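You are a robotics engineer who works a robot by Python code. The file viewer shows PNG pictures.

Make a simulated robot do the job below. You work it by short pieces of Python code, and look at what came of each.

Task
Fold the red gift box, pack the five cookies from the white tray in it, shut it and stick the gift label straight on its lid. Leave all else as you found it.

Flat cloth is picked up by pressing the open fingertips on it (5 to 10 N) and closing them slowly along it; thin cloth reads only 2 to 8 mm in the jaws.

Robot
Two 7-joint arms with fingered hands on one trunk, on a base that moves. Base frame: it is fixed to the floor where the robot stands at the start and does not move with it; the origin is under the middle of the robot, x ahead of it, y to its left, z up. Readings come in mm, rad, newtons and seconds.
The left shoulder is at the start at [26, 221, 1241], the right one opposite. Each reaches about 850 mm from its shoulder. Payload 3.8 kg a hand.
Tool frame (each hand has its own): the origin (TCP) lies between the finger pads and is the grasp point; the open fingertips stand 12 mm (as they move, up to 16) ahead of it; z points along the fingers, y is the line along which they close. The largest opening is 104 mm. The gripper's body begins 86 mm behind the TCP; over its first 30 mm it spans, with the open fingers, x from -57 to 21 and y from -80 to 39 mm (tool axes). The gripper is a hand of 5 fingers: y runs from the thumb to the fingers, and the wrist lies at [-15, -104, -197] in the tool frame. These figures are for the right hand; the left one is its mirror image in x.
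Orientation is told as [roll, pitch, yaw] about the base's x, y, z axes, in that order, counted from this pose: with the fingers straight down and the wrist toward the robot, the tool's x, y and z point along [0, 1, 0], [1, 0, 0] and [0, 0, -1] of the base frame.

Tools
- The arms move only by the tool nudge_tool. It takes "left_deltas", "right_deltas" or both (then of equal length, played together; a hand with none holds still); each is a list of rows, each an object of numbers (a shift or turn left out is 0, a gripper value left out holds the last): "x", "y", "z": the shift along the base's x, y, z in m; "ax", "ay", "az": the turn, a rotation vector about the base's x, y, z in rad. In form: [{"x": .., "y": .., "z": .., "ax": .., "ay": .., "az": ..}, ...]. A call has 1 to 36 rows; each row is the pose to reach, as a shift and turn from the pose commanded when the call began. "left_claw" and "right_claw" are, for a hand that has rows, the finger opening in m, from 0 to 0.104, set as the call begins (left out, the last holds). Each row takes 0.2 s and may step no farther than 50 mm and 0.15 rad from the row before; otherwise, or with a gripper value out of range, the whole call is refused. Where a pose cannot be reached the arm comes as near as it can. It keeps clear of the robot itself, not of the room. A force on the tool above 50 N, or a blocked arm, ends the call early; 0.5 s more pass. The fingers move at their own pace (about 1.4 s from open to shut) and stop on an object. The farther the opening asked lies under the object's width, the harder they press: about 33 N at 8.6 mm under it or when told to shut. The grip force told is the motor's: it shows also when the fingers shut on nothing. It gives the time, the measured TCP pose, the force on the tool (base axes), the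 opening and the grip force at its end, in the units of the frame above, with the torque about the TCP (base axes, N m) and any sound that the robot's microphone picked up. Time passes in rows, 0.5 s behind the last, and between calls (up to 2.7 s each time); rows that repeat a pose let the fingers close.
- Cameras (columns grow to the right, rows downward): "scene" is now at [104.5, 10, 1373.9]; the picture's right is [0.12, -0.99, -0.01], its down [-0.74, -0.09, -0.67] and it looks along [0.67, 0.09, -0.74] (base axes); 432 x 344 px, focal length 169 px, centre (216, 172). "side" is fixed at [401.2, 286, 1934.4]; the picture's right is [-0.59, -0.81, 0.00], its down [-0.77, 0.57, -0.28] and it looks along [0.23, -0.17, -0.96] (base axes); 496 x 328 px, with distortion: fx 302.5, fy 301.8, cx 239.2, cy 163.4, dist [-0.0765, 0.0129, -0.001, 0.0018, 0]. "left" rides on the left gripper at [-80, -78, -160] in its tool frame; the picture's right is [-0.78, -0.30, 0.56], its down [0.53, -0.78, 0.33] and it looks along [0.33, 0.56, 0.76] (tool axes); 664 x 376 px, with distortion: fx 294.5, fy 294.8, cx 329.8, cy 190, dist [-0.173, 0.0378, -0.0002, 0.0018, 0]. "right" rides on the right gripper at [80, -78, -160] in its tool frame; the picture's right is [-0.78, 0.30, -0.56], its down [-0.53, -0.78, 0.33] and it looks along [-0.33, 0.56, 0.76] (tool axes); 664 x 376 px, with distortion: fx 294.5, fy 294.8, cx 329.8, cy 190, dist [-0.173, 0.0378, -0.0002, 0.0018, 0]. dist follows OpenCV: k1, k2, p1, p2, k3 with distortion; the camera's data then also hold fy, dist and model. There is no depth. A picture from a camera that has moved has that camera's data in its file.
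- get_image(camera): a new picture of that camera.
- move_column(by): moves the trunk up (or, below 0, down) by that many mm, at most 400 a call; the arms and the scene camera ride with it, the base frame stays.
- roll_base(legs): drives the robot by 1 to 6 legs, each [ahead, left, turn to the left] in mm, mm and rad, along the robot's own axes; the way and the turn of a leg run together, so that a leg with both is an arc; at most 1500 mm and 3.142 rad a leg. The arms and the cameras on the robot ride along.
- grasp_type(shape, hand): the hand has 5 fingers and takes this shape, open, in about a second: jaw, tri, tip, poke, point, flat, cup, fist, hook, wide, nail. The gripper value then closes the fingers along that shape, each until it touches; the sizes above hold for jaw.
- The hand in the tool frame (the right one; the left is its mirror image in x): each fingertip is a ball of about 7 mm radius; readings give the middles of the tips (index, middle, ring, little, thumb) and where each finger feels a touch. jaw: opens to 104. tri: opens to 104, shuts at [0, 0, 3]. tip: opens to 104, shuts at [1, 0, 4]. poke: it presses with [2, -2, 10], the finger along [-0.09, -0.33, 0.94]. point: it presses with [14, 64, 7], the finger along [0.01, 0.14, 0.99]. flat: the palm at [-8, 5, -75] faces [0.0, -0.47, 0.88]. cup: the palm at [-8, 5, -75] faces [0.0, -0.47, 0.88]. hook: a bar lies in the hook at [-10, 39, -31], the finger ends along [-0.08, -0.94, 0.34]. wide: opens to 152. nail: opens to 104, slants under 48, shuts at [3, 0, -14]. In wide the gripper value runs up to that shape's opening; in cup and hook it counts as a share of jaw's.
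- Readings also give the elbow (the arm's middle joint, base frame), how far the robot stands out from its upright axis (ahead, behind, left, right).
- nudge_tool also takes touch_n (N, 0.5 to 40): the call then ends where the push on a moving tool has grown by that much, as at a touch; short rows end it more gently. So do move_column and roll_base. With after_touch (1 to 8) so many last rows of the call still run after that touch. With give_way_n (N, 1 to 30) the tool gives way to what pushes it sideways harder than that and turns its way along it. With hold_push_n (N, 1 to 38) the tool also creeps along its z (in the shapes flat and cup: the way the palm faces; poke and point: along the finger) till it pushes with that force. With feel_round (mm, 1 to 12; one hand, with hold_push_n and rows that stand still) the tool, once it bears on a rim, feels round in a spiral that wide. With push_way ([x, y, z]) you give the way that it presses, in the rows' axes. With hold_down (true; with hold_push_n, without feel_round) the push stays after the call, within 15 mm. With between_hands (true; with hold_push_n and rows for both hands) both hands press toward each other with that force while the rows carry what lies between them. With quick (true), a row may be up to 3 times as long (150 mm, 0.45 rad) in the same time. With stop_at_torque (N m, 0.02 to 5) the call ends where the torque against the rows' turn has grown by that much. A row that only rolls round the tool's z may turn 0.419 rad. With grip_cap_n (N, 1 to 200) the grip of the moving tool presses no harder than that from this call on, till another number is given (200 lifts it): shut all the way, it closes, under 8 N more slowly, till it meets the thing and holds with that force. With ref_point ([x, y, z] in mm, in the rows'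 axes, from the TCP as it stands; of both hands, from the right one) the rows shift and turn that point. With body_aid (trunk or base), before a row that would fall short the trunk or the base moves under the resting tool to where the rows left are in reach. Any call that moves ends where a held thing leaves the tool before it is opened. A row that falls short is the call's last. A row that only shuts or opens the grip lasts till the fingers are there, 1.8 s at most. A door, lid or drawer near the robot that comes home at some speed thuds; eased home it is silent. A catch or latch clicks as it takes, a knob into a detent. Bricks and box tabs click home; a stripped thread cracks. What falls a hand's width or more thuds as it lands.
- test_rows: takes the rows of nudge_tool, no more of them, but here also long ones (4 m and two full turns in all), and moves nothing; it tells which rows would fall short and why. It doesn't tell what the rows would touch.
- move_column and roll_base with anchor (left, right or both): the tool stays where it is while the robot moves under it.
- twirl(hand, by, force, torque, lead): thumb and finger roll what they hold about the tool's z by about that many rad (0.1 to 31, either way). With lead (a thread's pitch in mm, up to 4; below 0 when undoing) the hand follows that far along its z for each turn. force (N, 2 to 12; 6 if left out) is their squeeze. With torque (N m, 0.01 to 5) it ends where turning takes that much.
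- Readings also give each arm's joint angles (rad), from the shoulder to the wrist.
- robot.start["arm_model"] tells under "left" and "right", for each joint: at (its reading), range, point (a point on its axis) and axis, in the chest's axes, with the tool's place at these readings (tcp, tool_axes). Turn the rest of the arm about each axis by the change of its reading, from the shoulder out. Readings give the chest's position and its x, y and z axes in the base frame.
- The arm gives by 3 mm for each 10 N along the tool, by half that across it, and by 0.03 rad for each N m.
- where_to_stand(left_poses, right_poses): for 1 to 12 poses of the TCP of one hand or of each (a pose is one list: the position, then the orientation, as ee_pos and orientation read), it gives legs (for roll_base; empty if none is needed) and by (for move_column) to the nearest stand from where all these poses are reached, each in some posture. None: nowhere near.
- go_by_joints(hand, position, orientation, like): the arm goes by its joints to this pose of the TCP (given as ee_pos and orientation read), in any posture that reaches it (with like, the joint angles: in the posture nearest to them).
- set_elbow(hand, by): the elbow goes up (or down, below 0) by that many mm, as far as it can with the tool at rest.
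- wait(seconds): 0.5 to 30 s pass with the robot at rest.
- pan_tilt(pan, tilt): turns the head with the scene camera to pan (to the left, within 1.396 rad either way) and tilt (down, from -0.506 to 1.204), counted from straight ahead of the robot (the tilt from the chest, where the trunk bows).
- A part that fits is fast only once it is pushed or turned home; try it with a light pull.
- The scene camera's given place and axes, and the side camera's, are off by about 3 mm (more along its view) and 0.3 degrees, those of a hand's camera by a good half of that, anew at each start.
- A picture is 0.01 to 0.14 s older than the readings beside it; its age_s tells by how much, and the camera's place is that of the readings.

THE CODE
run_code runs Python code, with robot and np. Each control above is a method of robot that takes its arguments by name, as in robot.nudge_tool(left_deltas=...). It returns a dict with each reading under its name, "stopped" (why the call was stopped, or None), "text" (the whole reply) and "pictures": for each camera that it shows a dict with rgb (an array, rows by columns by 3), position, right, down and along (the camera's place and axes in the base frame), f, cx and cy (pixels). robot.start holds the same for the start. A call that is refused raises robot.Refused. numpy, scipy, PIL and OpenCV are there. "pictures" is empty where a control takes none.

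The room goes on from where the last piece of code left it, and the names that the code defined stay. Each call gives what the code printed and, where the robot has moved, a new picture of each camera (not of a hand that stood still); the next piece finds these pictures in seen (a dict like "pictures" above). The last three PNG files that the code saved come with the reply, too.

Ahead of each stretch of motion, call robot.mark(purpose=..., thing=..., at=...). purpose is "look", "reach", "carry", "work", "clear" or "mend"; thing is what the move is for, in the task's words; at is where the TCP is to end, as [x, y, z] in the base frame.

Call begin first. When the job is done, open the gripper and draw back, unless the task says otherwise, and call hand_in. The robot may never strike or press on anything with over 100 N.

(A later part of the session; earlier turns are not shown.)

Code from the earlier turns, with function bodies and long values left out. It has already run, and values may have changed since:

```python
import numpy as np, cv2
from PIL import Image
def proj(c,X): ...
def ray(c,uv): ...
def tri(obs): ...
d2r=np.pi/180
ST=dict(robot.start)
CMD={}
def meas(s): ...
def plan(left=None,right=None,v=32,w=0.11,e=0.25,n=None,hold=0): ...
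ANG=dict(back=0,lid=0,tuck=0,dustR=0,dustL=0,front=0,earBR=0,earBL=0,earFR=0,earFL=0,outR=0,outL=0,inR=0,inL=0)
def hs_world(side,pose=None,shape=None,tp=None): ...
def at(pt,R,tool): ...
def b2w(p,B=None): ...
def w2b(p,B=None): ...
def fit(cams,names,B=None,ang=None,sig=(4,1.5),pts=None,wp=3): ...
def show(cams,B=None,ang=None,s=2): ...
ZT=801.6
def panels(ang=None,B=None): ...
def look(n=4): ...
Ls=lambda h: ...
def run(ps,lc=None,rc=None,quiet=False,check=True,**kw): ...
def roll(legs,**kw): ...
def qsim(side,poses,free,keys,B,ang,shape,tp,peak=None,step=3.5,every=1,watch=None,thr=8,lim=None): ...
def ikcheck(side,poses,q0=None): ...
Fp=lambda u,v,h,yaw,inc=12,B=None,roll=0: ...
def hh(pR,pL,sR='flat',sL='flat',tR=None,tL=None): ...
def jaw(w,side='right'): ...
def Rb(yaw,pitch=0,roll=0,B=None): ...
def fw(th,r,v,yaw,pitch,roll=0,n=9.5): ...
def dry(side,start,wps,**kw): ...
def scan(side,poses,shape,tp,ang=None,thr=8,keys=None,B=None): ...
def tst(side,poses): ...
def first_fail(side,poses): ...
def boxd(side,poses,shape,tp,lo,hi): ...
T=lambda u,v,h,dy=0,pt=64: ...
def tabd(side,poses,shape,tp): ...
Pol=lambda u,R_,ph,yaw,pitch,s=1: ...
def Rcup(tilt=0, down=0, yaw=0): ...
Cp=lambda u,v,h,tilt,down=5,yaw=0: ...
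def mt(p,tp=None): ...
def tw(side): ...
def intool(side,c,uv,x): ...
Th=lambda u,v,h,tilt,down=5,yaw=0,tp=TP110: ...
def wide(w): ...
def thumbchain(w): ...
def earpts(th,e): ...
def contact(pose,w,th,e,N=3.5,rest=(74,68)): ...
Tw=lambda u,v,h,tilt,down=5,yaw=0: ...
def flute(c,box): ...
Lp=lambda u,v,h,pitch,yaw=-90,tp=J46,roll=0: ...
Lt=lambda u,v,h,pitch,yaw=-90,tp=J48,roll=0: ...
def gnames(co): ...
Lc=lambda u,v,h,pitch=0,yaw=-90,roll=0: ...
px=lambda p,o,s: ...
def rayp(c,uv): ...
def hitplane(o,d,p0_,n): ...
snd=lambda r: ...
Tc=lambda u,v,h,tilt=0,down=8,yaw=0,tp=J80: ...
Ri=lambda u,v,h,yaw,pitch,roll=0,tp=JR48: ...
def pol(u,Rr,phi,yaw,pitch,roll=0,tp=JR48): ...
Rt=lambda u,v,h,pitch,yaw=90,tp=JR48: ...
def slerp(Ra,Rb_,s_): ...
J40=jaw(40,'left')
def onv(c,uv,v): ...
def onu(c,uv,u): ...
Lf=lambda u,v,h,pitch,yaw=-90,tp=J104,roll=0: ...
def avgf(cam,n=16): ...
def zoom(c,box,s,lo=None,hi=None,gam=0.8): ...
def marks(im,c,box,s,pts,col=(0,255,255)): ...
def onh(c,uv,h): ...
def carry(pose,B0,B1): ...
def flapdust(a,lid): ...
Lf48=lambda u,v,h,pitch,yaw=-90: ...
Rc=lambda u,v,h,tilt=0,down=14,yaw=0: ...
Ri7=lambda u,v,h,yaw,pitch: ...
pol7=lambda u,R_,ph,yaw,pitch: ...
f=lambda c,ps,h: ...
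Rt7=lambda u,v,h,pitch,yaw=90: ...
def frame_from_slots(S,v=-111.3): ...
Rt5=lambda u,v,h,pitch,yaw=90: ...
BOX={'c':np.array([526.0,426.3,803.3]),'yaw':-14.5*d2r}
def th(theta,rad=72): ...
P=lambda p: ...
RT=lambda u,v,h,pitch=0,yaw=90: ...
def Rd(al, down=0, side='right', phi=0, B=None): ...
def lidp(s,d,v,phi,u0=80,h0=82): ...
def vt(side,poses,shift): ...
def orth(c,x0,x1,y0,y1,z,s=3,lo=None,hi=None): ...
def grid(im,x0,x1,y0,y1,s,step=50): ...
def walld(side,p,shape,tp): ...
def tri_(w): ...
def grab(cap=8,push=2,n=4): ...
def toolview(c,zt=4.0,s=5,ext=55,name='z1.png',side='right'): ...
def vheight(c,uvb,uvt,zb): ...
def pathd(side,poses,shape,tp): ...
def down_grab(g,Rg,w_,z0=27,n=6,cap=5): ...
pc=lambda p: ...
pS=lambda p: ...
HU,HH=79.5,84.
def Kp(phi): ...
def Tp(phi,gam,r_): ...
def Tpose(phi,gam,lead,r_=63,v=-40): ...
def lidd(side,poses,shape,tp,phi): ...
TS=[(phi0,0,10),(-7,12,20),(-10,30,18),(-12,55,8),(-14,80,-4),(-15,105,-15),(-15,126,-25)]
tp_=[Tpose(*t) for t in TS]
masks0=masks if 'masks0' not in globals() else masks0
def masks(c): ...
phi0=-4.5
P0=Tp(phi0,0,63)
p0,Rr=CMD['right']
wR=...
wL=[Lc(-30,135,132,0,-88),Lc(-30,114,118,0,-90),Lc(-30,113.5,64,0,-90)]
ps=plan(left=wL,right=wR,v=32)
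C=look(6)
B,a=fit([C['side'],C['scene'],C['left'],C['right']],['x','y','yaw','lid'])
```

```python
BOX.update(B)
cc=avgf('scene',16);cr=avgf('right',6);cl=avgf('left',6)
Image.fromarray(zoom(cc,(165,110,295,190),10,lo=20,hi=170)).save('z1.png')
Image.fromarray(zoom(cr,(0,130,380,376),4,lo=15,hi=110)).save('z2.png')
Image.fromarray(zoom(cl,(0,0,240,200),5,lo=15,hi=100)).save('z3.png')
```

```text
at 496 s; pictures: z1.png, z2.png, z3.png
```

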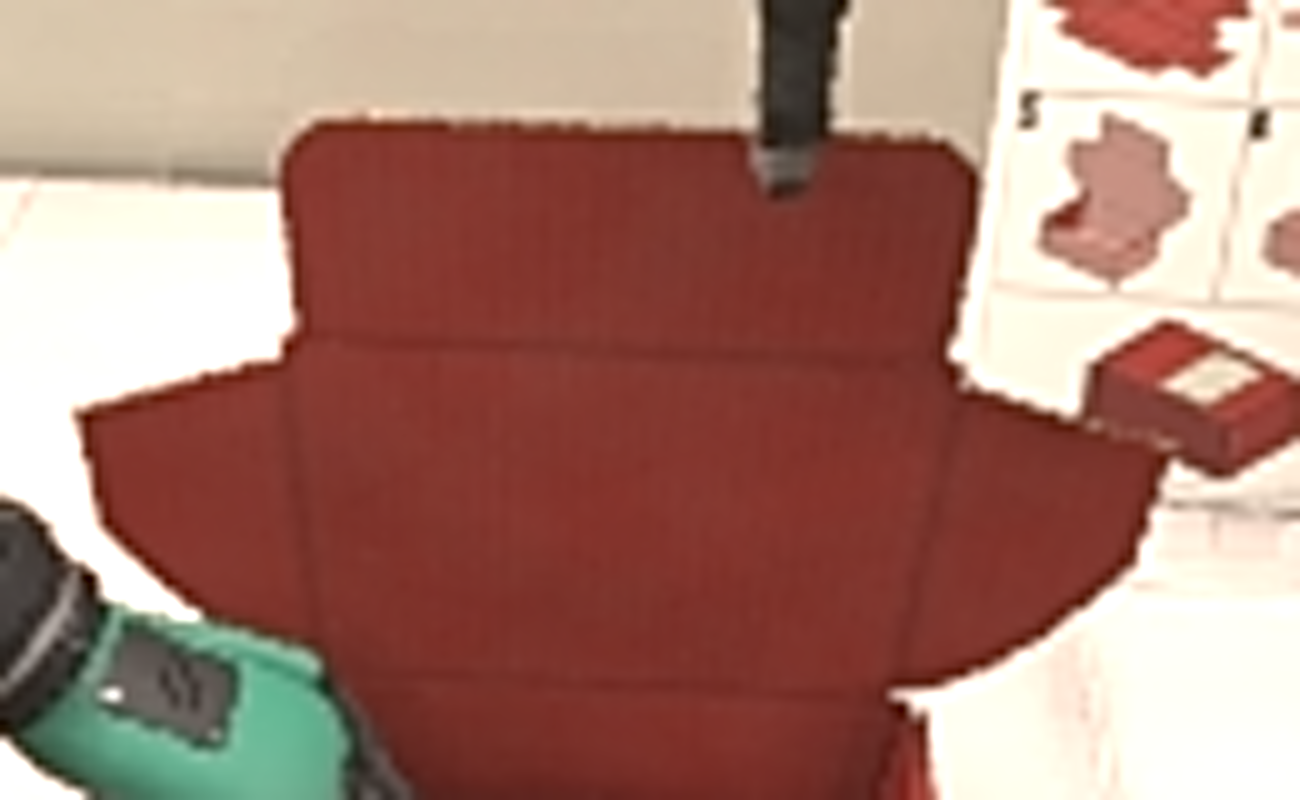

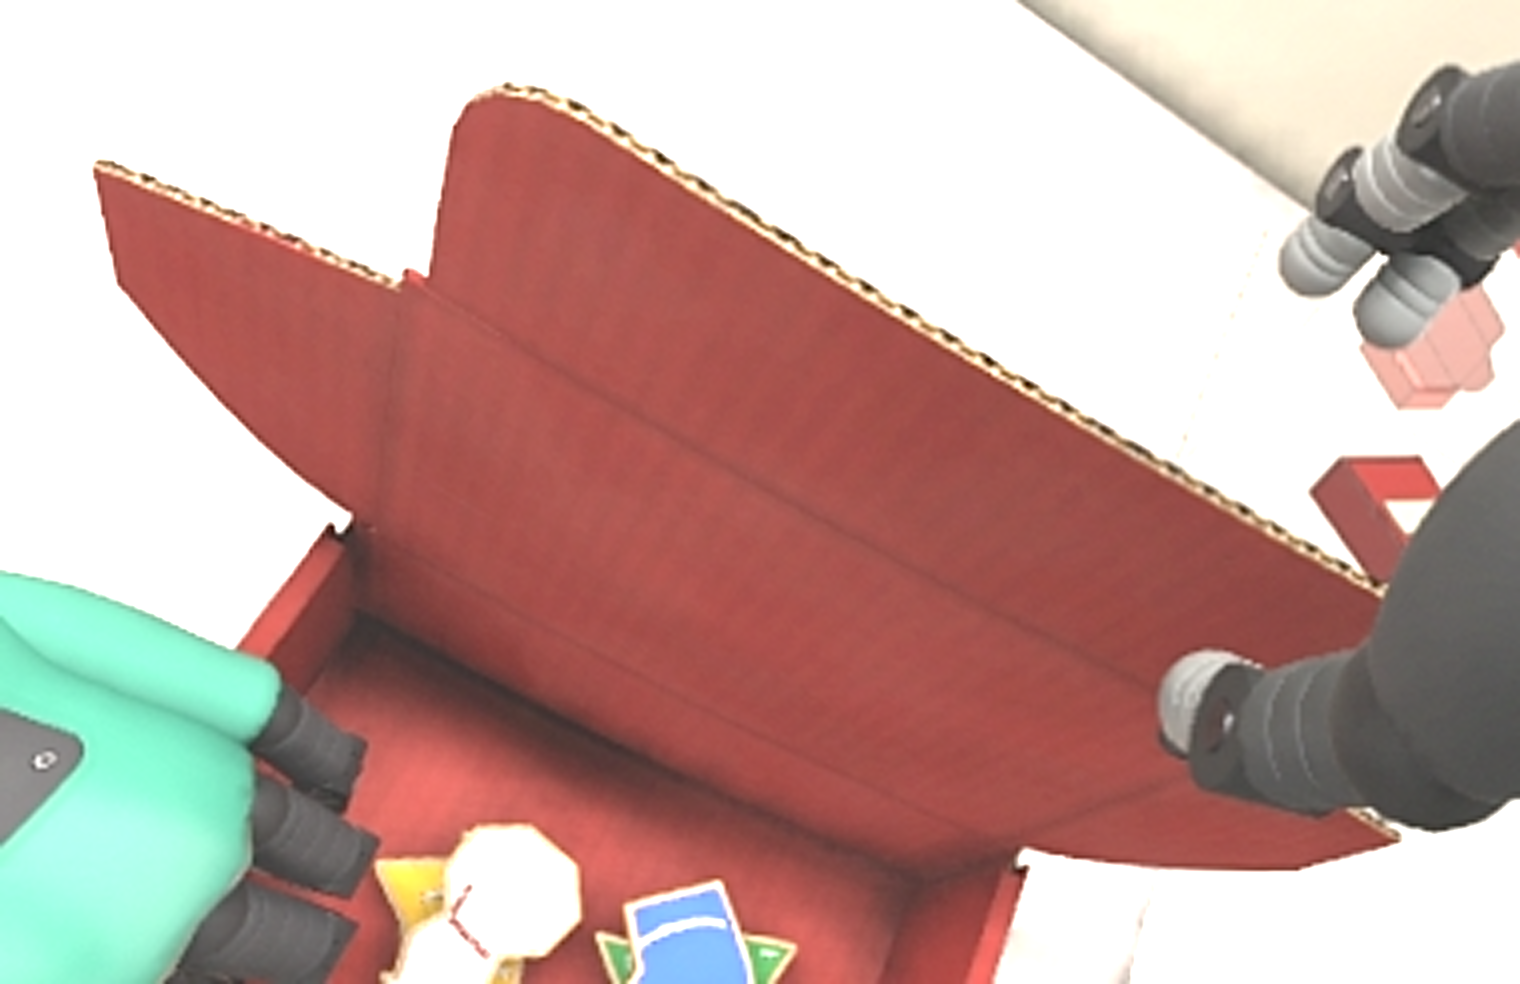

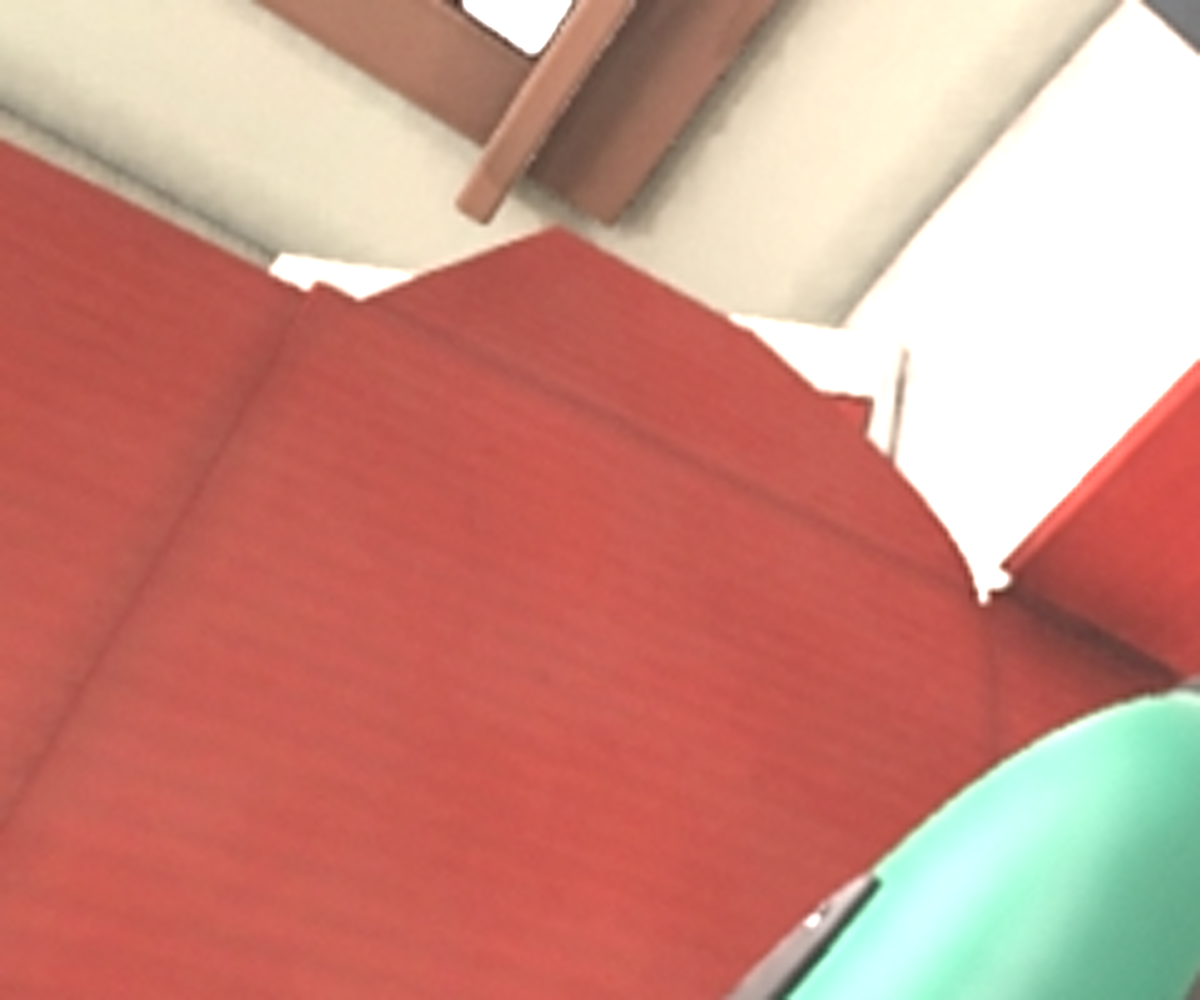

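```python
pC=lambda p:px(p,(165,110),10);pR_=lambda p:px(p,(0,130),4);pL_=lambda p:px(p,(0,0),5)
def linetri(c1,p1,c2,q):
    # point on ray of c1 through p1 that projects on the line q[0]-q[1] in c2
    o=np.array(c1['position'],float);d=np.array(ray(c1,p1)).ravel()[-3:]
    n=np.cross(np.array(ray(c2,q[0])).ravel()[-3:],np.array(ray(c2,q[1])).ravel()[-3:])
    t=(np.array(c2['position'])-o)@n/(d@n);return w2b(o+t*d).round(1)
print(ray(cr,pR_((700,200))))
for nm,pts,q in [('edge',[(700,197),(1000,380),(1300,560)],[(400,122),(740,131)]),('crease',[(560,365),(850,530),(1100,658)],[(330,338),(900,358)]),('hinge',[(480,600),(700,710),(900,803)],[(380,674),(860,696)])]:
    print(nm,[linetri(cr,pR_(p),cc,[pC(x) for x in q]).tolist() for p in pts])
for nm,pts,q in [('creaseL',[(560,365),(850,530),(1100,658)],[(280,345),(10,820)])]:
    print(nm,[linetri(cr,pR_(p),cl,[pL_(x) for x in q]).tolist() for p in pts])
for nm,ob in [('lidcornerL',[(cr,pR_((405,278))),(cc,pC((287,343)))]),('dustL top',[(cr,pR_((95,172))),(cc,pC((77,412)))]),('dustL bot',[(cr,pR_((118,283))),(cc,pC((100,522)))]),('dustR top',[(cr,pR_((1400,842))),(cc,pC((1168,455))),(cl,pL_((557,226)))]),('dustR bot',[(cr,pR_((1300,870))),(cc,pC((1135,560))),(cl,pL_((750,330)))]),('dustR root',[(cr,pR_((1025,851))),(cc,pC((895,688))),(cl,pL_((980,598)))])]:
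    X,e=tri(ob);print(nm,w2b(X).round(1),np.round(e,1).tolist())
```

```text
[[ 0.52  0.13 -0.84]]
edge [[92.8, 58.7, 309.7], [91.8, 2.9, 311.0], [88.4, -59.1, 314.0]]
crease [[88.6, 70.7, 235.3], [87.6, 3.4, 237.0], [87.3, -58.9, 238.1]]
hinge [[73.8, 71.1, 91.0], [74.5, 0.1, 91.3], [74.1, -67.9, 93.0]]
creaseL [[90.3, 71.3, 231.1], [89.9, 2.6, 231.5], [89.9, -61.4, 231.9]]
lidcornerL [ 88.3 105.1 232.7] [[0.9, 0.6], [-0.3, -0.1]]
dustL top [ 84.7 177.1 202.8] [[0.5, 0.4], [-0.1, -0.1]]
dustL bot [ 81.6 177.7 155.3] [[0.5, 0.3], [-0.1, -0.1]]
dustR top [  92.4 -179.2  199.5] [[-0.7, -1.4], [0.2, 0.1], [-0.0, -1.1]]
dustR bot [  90.  -180.5  150.9] [[0.1, -1.8], [-0.0, 0.7], [-0.9, -1.0]]
dustR root [  79.6 -110.6   88.4] [[-2.0, -3.2], [0.6, 0.8], [-1.3, -2.0]]
at 496 s; pictures: none, as the robot has not moved
```

```python
LL=149.
def Kp(phi): f=phi*d2r;return np.array([HU-LL*np.sin(f),HH+LL*np.cos(f)])
print(Tp(-4.4,1.4,63))
CMD['left']=meas('left')
g=Tpose(-4.4,1.4,13)
ps=plan(right=[(g[0]+b2w([-3,0,14])-b2w([0,0,0]),g[1]),g],v=12)
robot.mark(purpose='reach',thing='lid flap of the red gift box',at=g[0].tolist())
r=run(ps,rc=30,quiet=True)
print(w2b(meas('right')[0]),w2b(g[0]),r.get('right_touch'))
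r=run({'left':[CMD['left']]*2,'right':[CMD['right']]*2},lc=0,rc=0,grip_cap_n=20)
print(tw('left'),tw('right'))
```

```text
[ 94.23 295.47]
[ 94.07 -38.74 296.1 ] [ 93.59 -40.   299.12] None
t 499.7 stopped: None
  left pos [601.3 375.2 867.4] rpy [0.006, 0.003, -1.529] F [-0.8, -0.3, 1.2] M [0.03, -0.05, -0.2] w 4.0 g 20.2 cmd-meas [-0.1  0.1 -0.2]
  right pos [ 732.3  231.1 1099.3] rpy [0.001, -0.182, 0.05] F [-0.2, 0.7, -0.1] M [0.06, 0.03, -0.05] w 0.0 g 19.7 cmd-meas [-0.72 -1.29  3.12]
   | left_mean force: [0.29, -0.51, 0.52]
   | left_touch: [[-6.1, 1.3, 3.8], [11.3, 2.2, 4.9], [27.5, 1.5, 0.2], [42.6, 2.4, -11.5], [-0.6, -7.7, 2.7]]
   | right_mean force: [0.04, 0.6, 0.02]
   | right_touch: [[7.7, 0.0, 4.0], [-11.3, -0.3, 1.0], -, -, [-1.0, -3.4, 4.1]]
   | left joints allow a turn about the tool's z of: [2.618, -2.967]
   | right joints allow a turn about the tool's z of: [0.524, -3.491]
   | stops so far: 1, the hardest at 52 N
[[-35.3, 110.5, 60.3], [-17.9, 109.5, 59.3], [-1.8, 110.0, 64.1], [13.3, 108.9, 75.8], [-29.8, 119.4, 61.4]] [[95.1, -31.0, 292.1], [94.3, -50.0, 295.0], None, None, [91.8, -39.7, 291.4]]
at 500 s; pictures: scene, right, left, side
```

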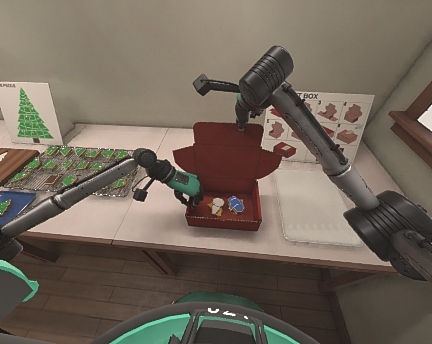

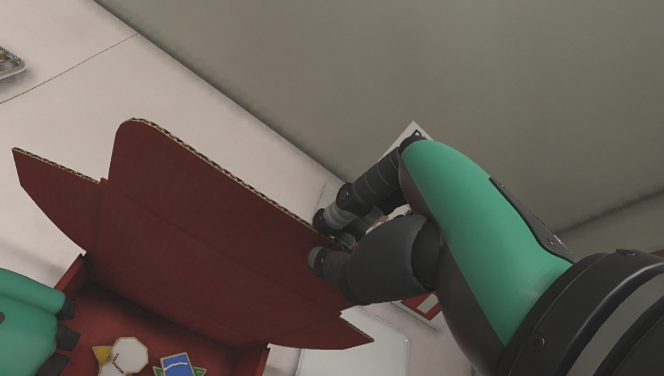

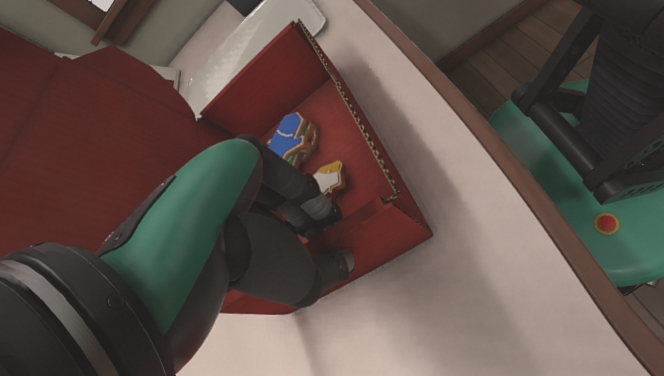

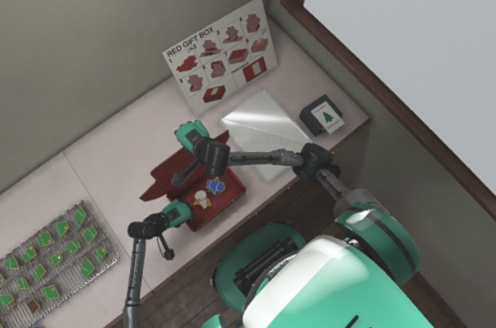

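```python
TS=[(-6,10,21),(-9,28,19),(-11,55,8)]
wp=[Tpose(*t,r_=61.5) for t in TS]
ps=plan(right=wp,v=10,w=0.09,e=0.1)
robot.mark(purpose='work',thing='lid flap of the red gift box',at=Tpose(-15,126,-25,61)[0].tolist())
r=run(ps);print(tw('right'),ST['left_ft_force'])
C=look(4)
B,a=fit([C['side'],C['scene'],C['left'],C['right']],['lid','tuck'],ang={'lid':-10,'tuck':50})
show(C,B,a)
```

```text
t 502.1 stopped: None
  right pos [ 698.6  230.1 1082.6] rpy [0.007, -0.922, 0.042] F [-1.0, 3.2, 4.7] M [0.0, 0.01, 0.0] w 0.0 g 20.6 cmd-meas [ 1.73 -1.86 -2.52]
   | left_touch: [[-6.8, 1.5, 3.6], [10.1, 2.6, 4.5], [27.9, 1.5, -0.7], [42.2, 1.0, -11.9], [0.1, -7.1, 3.5]]
   | right_touch: [[9.8, 0.4, 4.1], [-10.3, 0.3, 3.4], -, -, [0.6, -3.7, 2.9]]
   | right joints allow a turn about the tool's z of: [1.571, -5.585]
   | stops so far: 1, the hardest at 52 N
[[64.2, -28.3, 277.2], [63.5, -48.4, 277.4], None, None, [60.7, -37.4, 274.6]] [1.0, -1.7, 1.7]
{'lid': -9.5, 'tuck': 56.0}
at 502 s; pictures: scene, right, side, left_o.png, right_o.png, fixed_o.png
```

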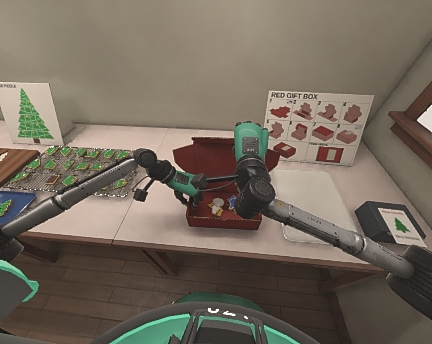

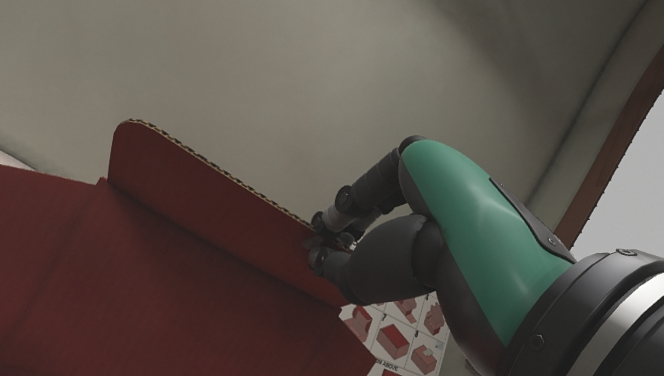

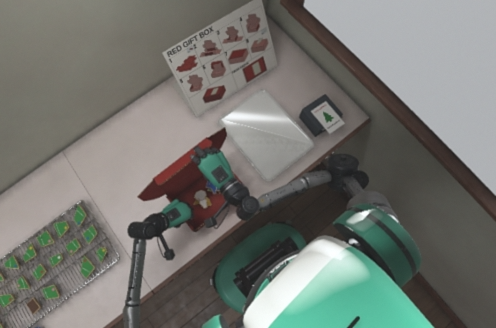

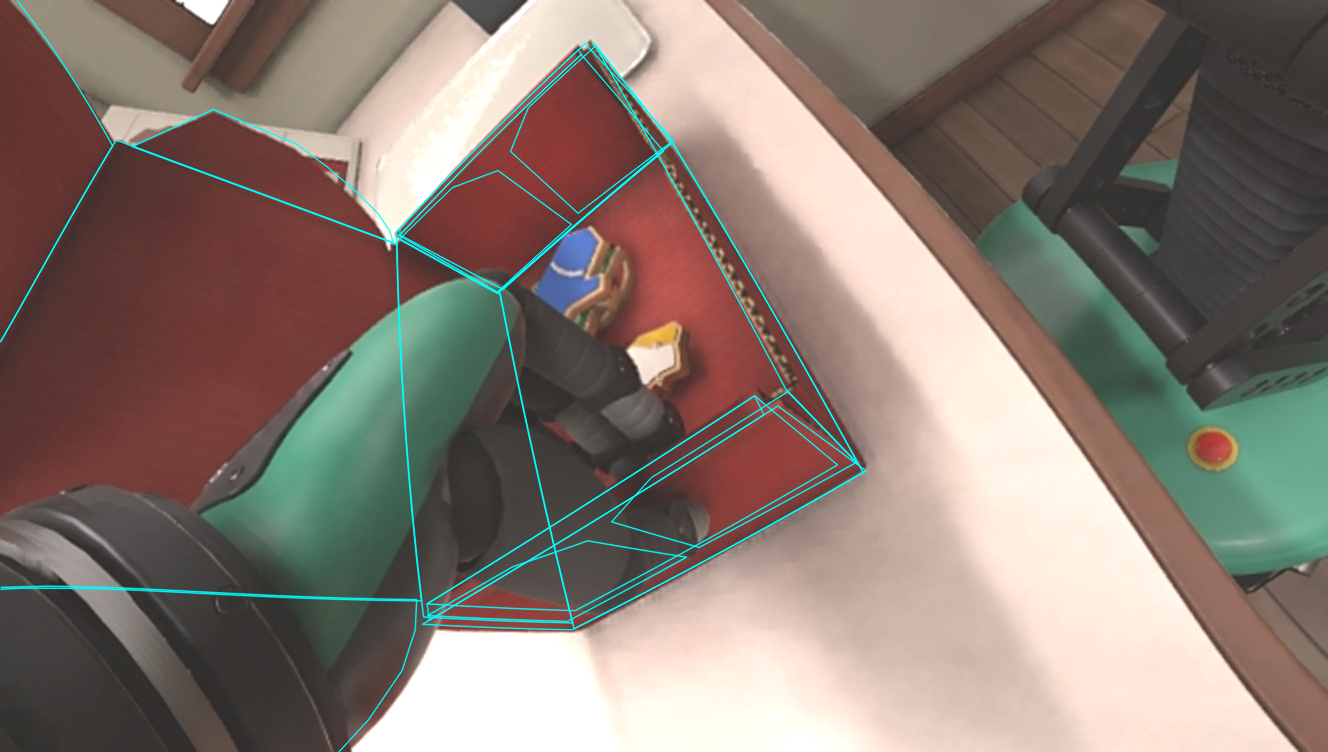

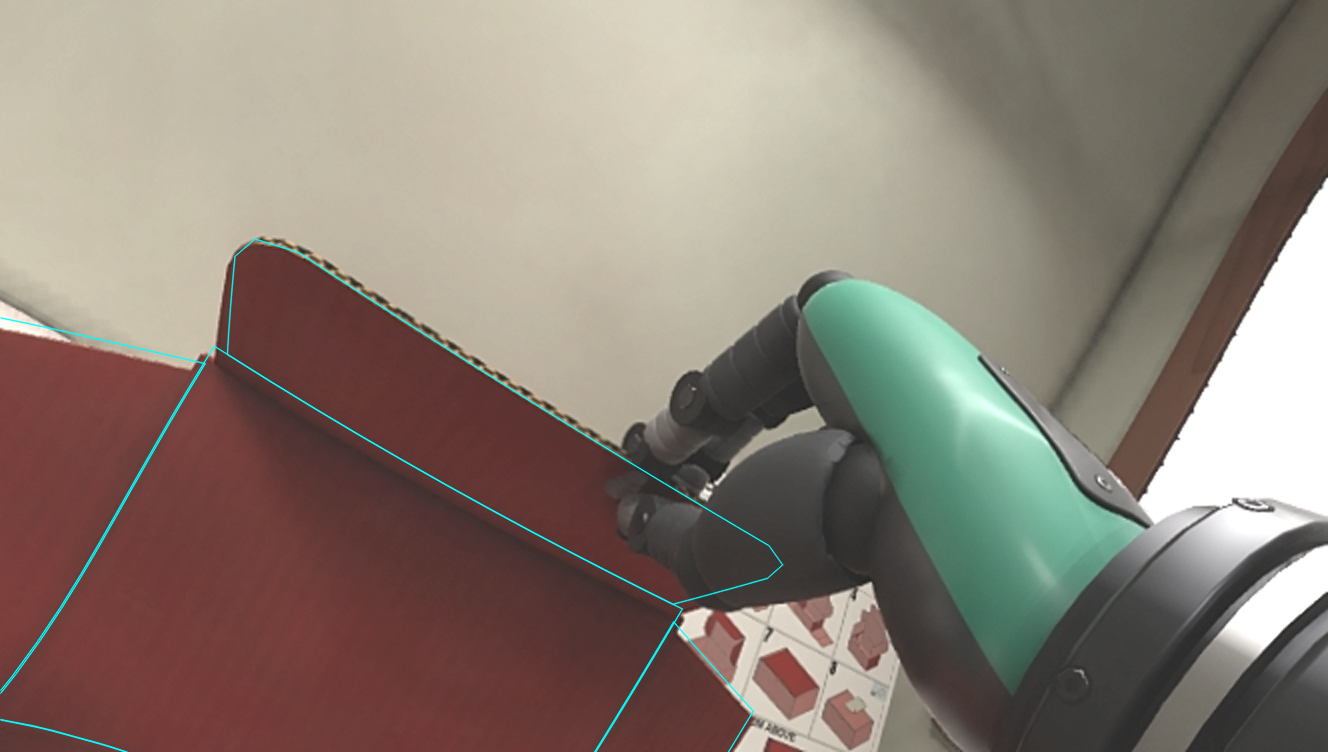

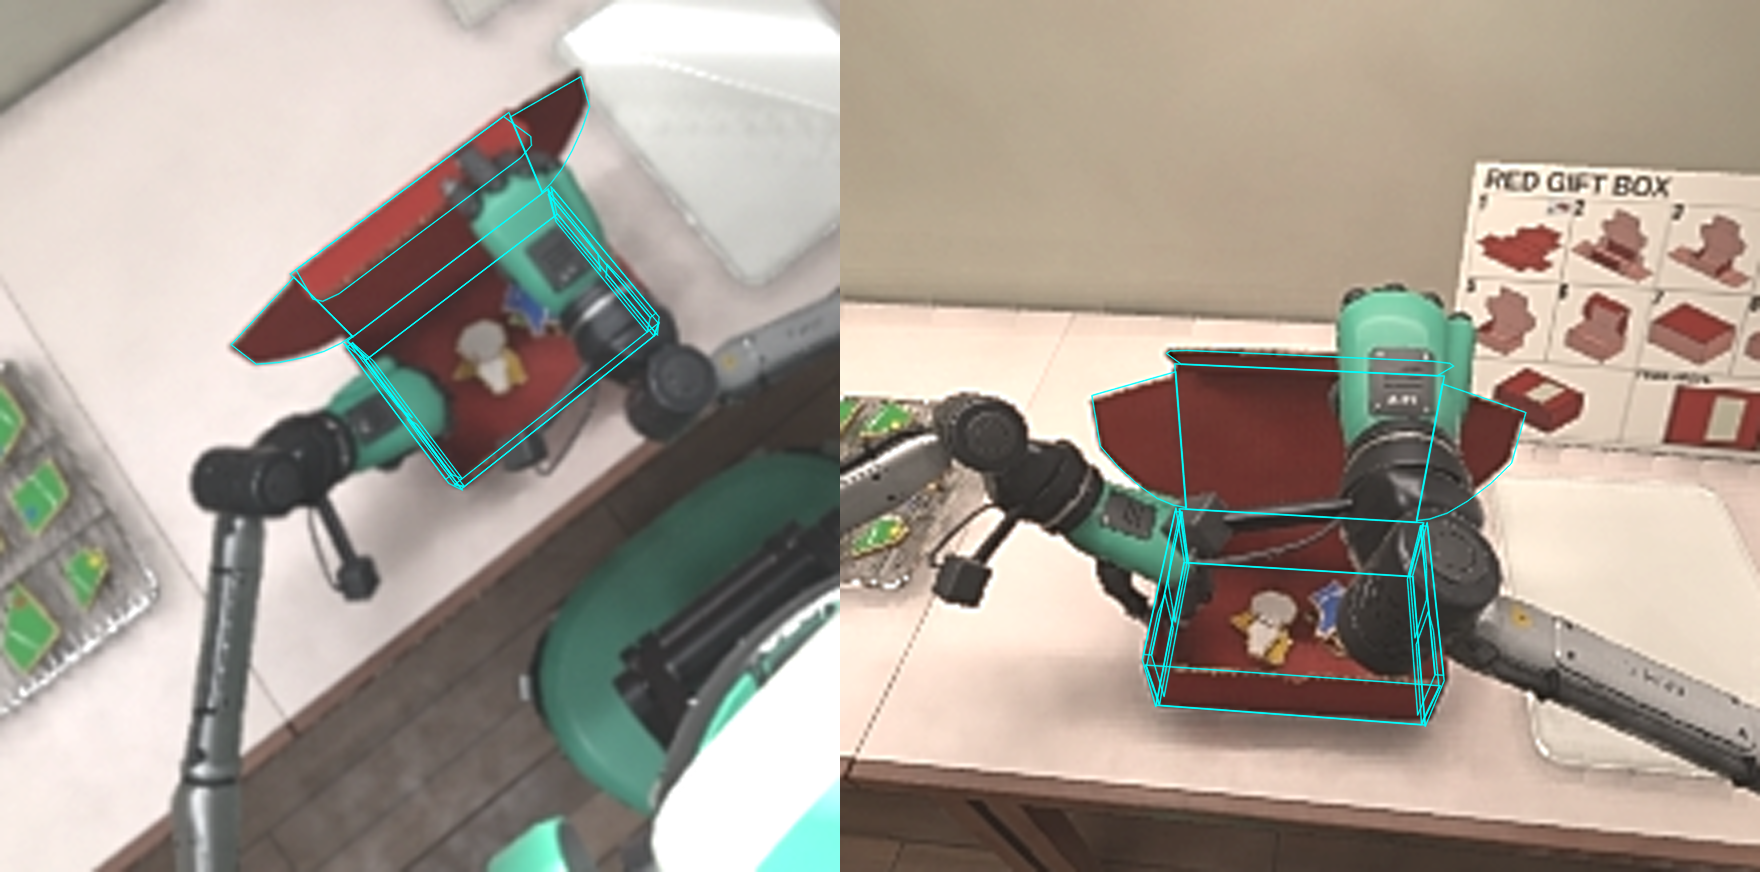

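```python
TS=[(-13,80,-4),(-15,105,-15),(-16,127,-25)]
wp=[Tpose(*t,r_=61.5,v=-39) for t in TS]
ps=plan(right=wp,v=12,w=0.09,e=0.1)
r=run(ps);print(tw('right'),ST['left_ft_force'])
C=look(3)
B,a=fit([C['side'],C['scene'],C['left'],C['right']],['lid','tuck'],ang={'lid':-14,'tuck':120})
show(C,B,a)
```

```text
t 504.2 stopped: None
  right pos [ 695.2  231.3 1012.9] rpy [-0.011, -1.527, 0.066] F [0.1, 0.7, 6.8] M [0.04, -0.3, -0.04] w 0.0 g 19.4 cmd-meas [ 2.26 -2.2  -4.15]
   | left_touch: [[-5.5, 2.4, 3.9], [11.7, 2.1, 3.6], [26.9, 1.8, 0.6], [41.1, 0.8, -12.8], [0.0, -7.8, 3.2]]
   | right_touch: [[10.3, 0.3, 6.2], [-8.9, 1.8, 8.3], -, -, [-1.9, -4.8, -1.0]]
   | right joints allow a turn about the tool's z of: [1.92, -4.887]
   | stops so far: 1, the hardest at 52 N
[[63.5, -26.4, 209.6], [65.7, -45.5, 211.0], None, None, [56.1, -38.6, 204.8]] [0.7, -0.8, 1.2]
{'lid': -16.2, 'tuck': 123.8}
at 504 s; pictures: scene, right, side, left_o.png, right_o.png, fixed_o.png
```

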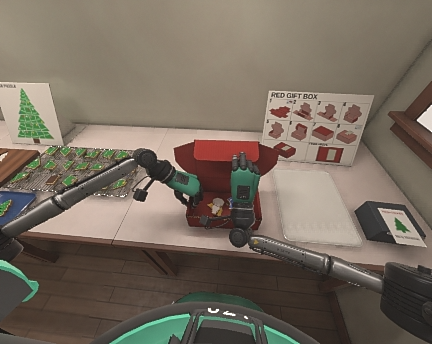

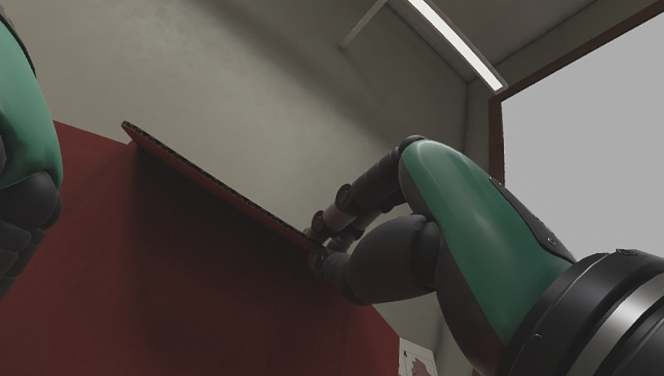

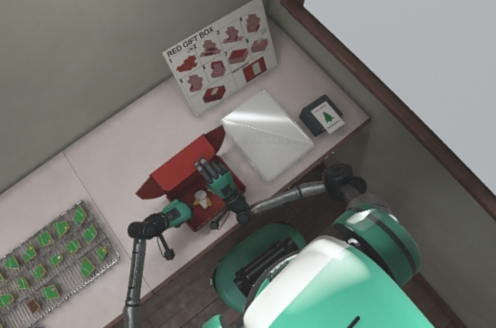

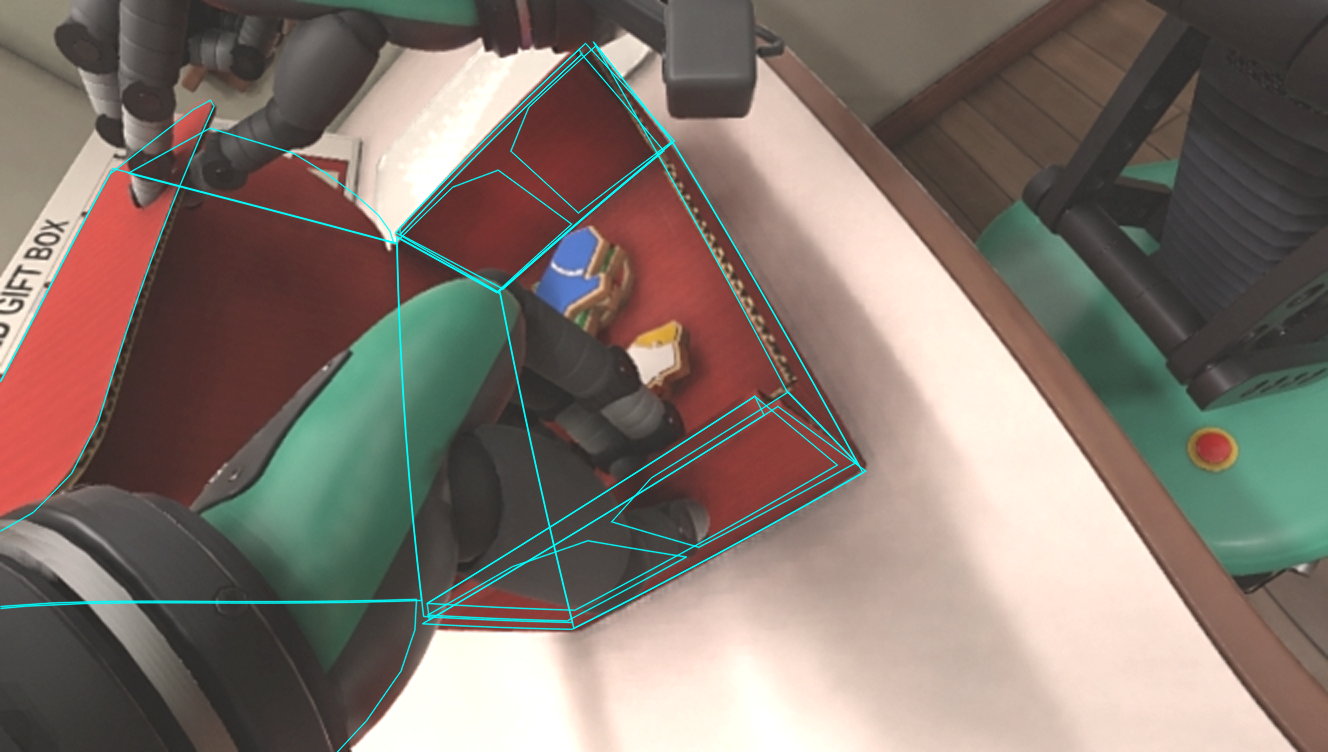

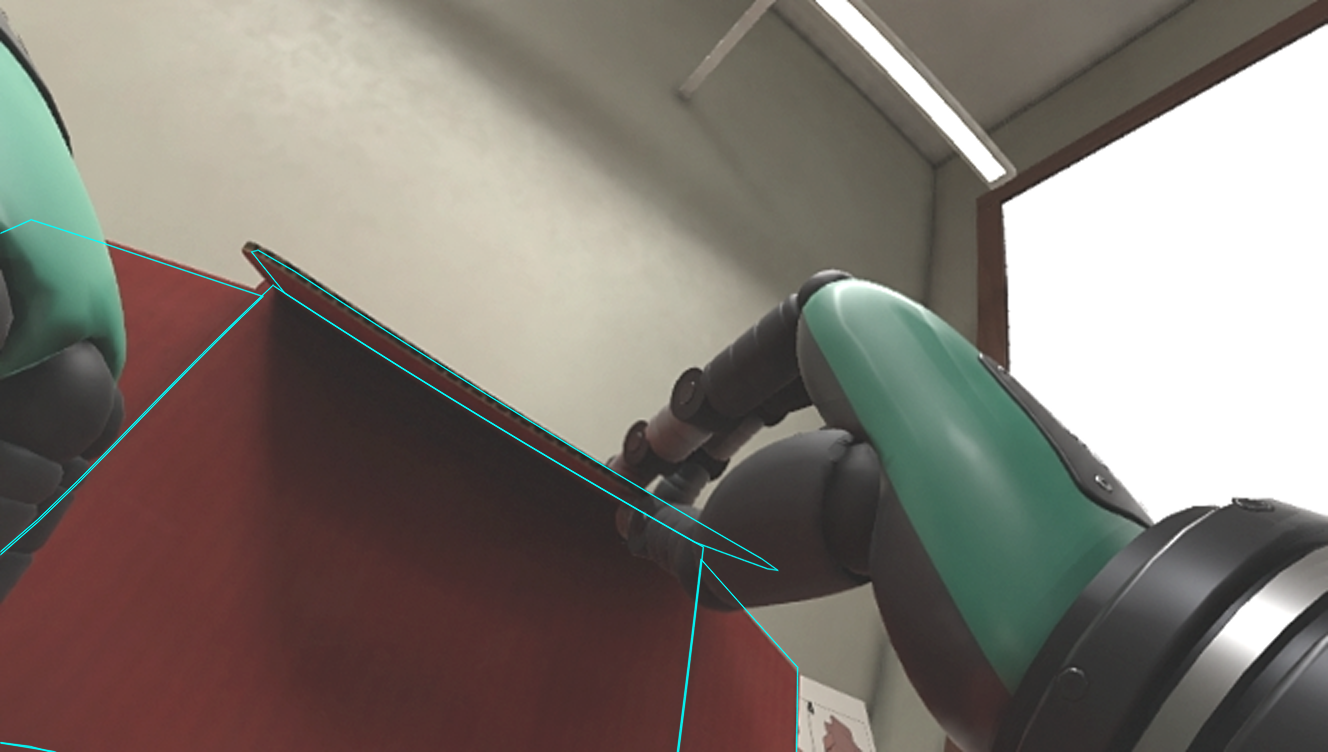

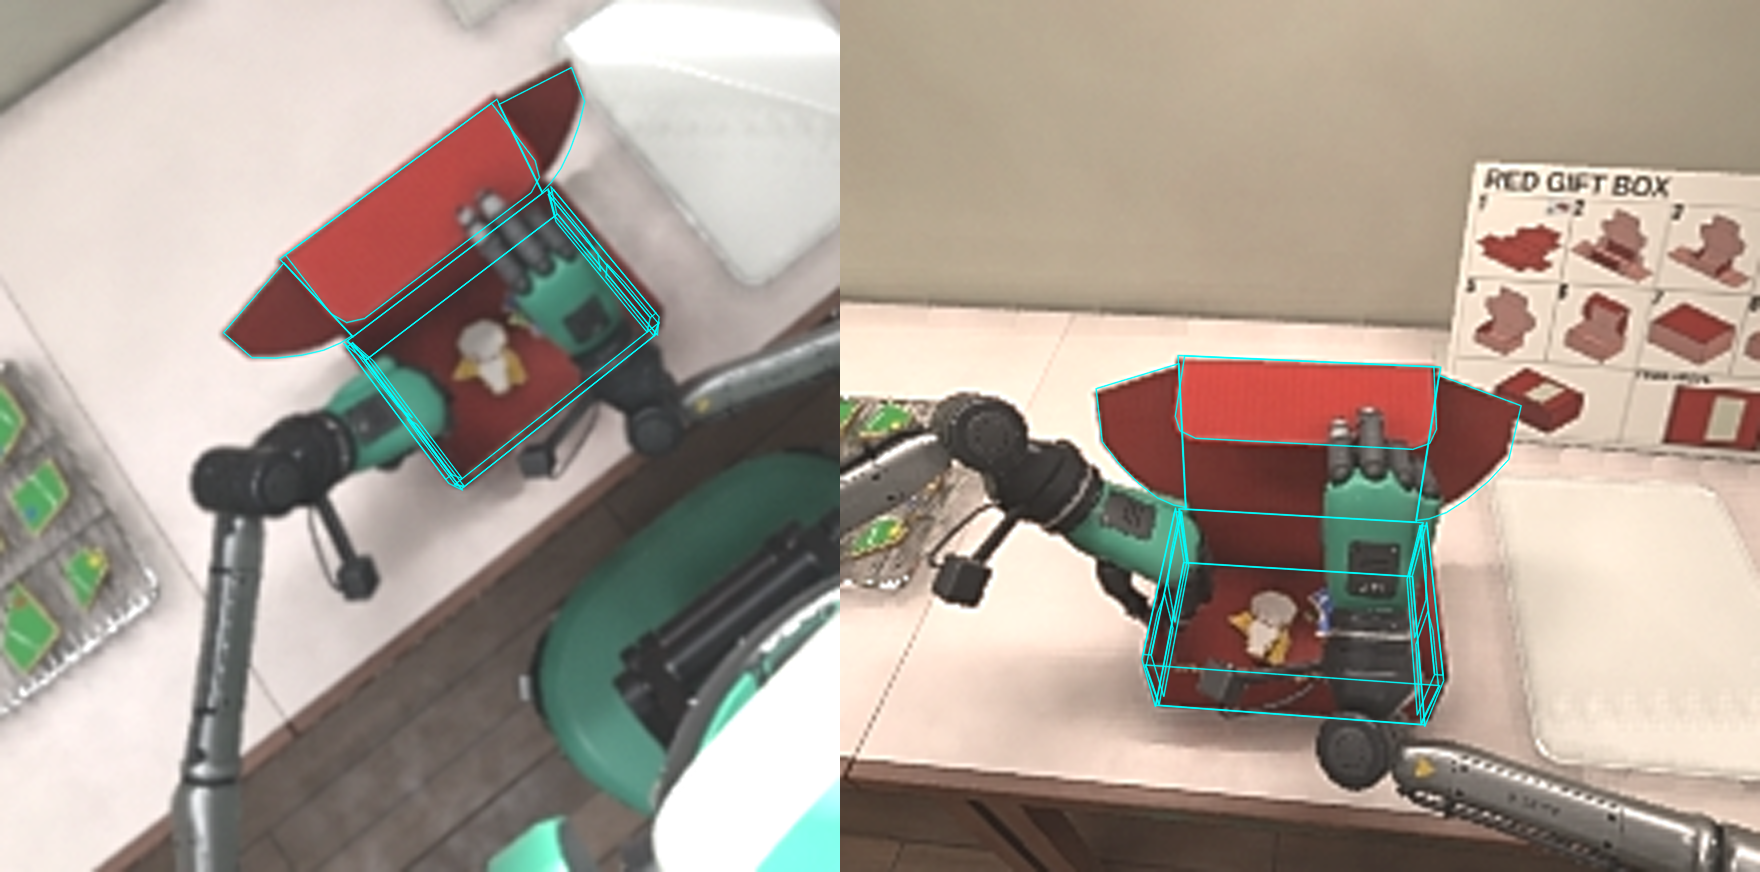

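```python
def ptpoly(X,P):
    P=np.array(P);c=P.mean(0);n=np.linalg.svd(P-c)[2][2]
    dn=(X-c)@n;Q=X-dn[:,None]*n
    E=np.roll(P,-1,0)-P
    sg=np.array([np.cross(E[i],Q-P[i])@n for i in range(len(P))]);ins=(sg>=0).all(0)|(sg<=0).all(0)
    de=np.min([np.linalg.norm(X-(P[i]+np.clip((X-P[i])@E[i]/(E[i]@E[i]),0,1)[:,None]*E[i]),axis=1) for i in range(len(P))],0)
    return np.where(ins,np.abs(dn),de)
def pand(side,p,tp,ang,skip=(),B=None,shape='jaw'):
    X,rr=hs_world(side,p,shape,tp);pl=panels({**ANG,**ang},B);o={}
    for k in ['lid','tuck','dustR','dustL','front','back','outR','outL','inR','inL']:
        if k in skip: continue
        d=ptpoly(X,pl[k])-rr-1.4;o[k]=(round(float(d.min())),int(d.argmin()))
    o['table']=(round(float((X[:,2]-rr-ZT).min())),0)
    return {k:v for k,v in o.items() if v[0]<25}
triL=lambda w:tri_(w)*[-1,1,1]
VC=105.5
def Dpose(side,phi,beta,al,down,s_=104,d_=58):
    sg=-1 if side=='right' else 1
    P=lidp(s_,d_*np.sin(beta*d2r),sg*(VC+d_*np.cos(beta*d2r)),phi,HU+1,HH)
    return at(b2w(P),Rd(al,down,side),[0,0,3.7])
DS=[(-8,0,8,0),(-7,12,30,0),(-5,35,50,0),(-3,65,63,0),(0,94,68,0),(20,94,68,4),(40,94,68,10),(45,94,68,14)]
for ph,be,al,dn in DS:
    pr,pl_=Dpose('right',ph,be,al,dn),Dpose('left',ph,be,al,dn)
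    ang={'lid':ph+1,'tuck':72,'dustR':be,'dustL':be}
    print((ph,be,al,dn),w2b(pr[0]).round(),pand('right',pr,tri_(3),ang,('dustR',)),hh(pr,pl_,'jaw','jaw',tri_(3),triL(3))[0])
preR=[Tpose(-10,90,-8,61),(b2w([-5,-60,255]),Rb(5,70)),(b2w([20,-170,235]),slerp(Rb(0,70),Rd(10,0),0.55) if False else Rd(35,20)),(b2w([95,-215,190]),Rd(8,0))]
print(tst('right',preR+[Dpose('right',*d) for d in DS]))
preL=[Lc(-30,114,118,0,-90),(b2w([10,175,165]),Rd(10,50,'left')),(b2w([95,215,190]),Rd(8,0,'left'))]
print(tst('left',preL+[Dpose('left',*d) for d in DS]))
```

```text
(-8, 0, 8, 0) [  94. -167.  187.] {} 311
(-7, 12, 30, 0) [  79. -165.  189.] {} 301
(-5, 35, 50, 0) [  54. -155.  191.] {} 277
(-3, 65, 63, 0) [  30. -132.  191.] {} 173
(0, 94, 68, 0) [  19. -103.  188.] {} 76
(20, 94, 68, 4) [ -13. -103.  162.] {} 77
(40, 94, 68, 10) [ -34. -103.  127.] {'tuck': (17, 62), 'front': (9, 53), 'outR': (7, 52), 'inR': (13, 52)} 76
(45, 94, 68, 14) [ -37. -103.  118.] {'tuck': (7, 62), 'front': (8, 52), 'outR': (7, 52), 'inR': (13, 24)} 75
ok
ok
at 504 s; pictures: scene, side
```

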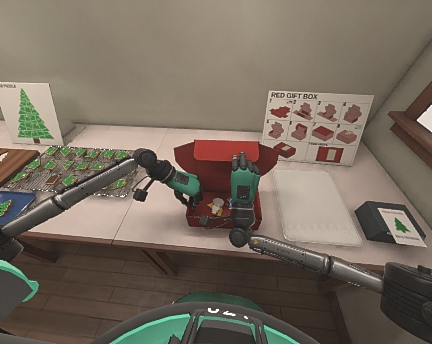

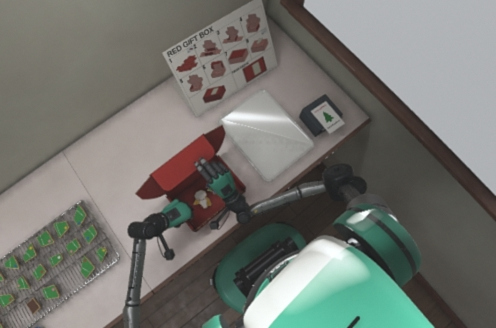

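```python
wp=[Tpose(-13,105,-12,61,-39),Tpose(-10,84,0,61,-39)]
wp+=[(wp[-1][0]-wp[-1][1][:,2]*36,wp[-1][1])]
ps=plan(right=wp,v=14,w=0.09,e=0.1)
robot.mark(purpose='clear',thing='lid flap of the red gift box',at=wp[-1][0].tolist())
r=run(ps,rc=44)
C=look(4)
B,a=fit([C['side'],C['scene'],C['left'],C['right']],['x','y','yaw','lid','tuck'],ang={'lid':-8,'tuck':70})
show(C,B,a)
```

```text
t 506.1 stopped: None
  right pos [ 646.5  227.  1060.3] rpy [0.014, -1.3, 0.038] F [0.1, 0.2, -0.6] M [0.02, -0.02, -0.01] w 43.7 g 0.0 cmd-meas [ 0.13 -0.45  1.49]
   | left_touch: [[-5.4, 3.1, 4.0], [11.2, 2.3, 4.0], [27.0, 1.0, -1.3], [43.4, 0.4, -13.0], [0.0, -7.6, 2.9]]
   | right joints allow a turn about the tool's z of: [2.094, -5.236]
   | stops so far: 1, the hardest at 52 N
{'x': 648.0, 'y': 266.2, 'yaw': 5.0, 'lid': -3.4, 'tuck': 65.7}
at 506 s; pictures: scene, right, side, left_o.png, right_o.png, fixed_o.png
```

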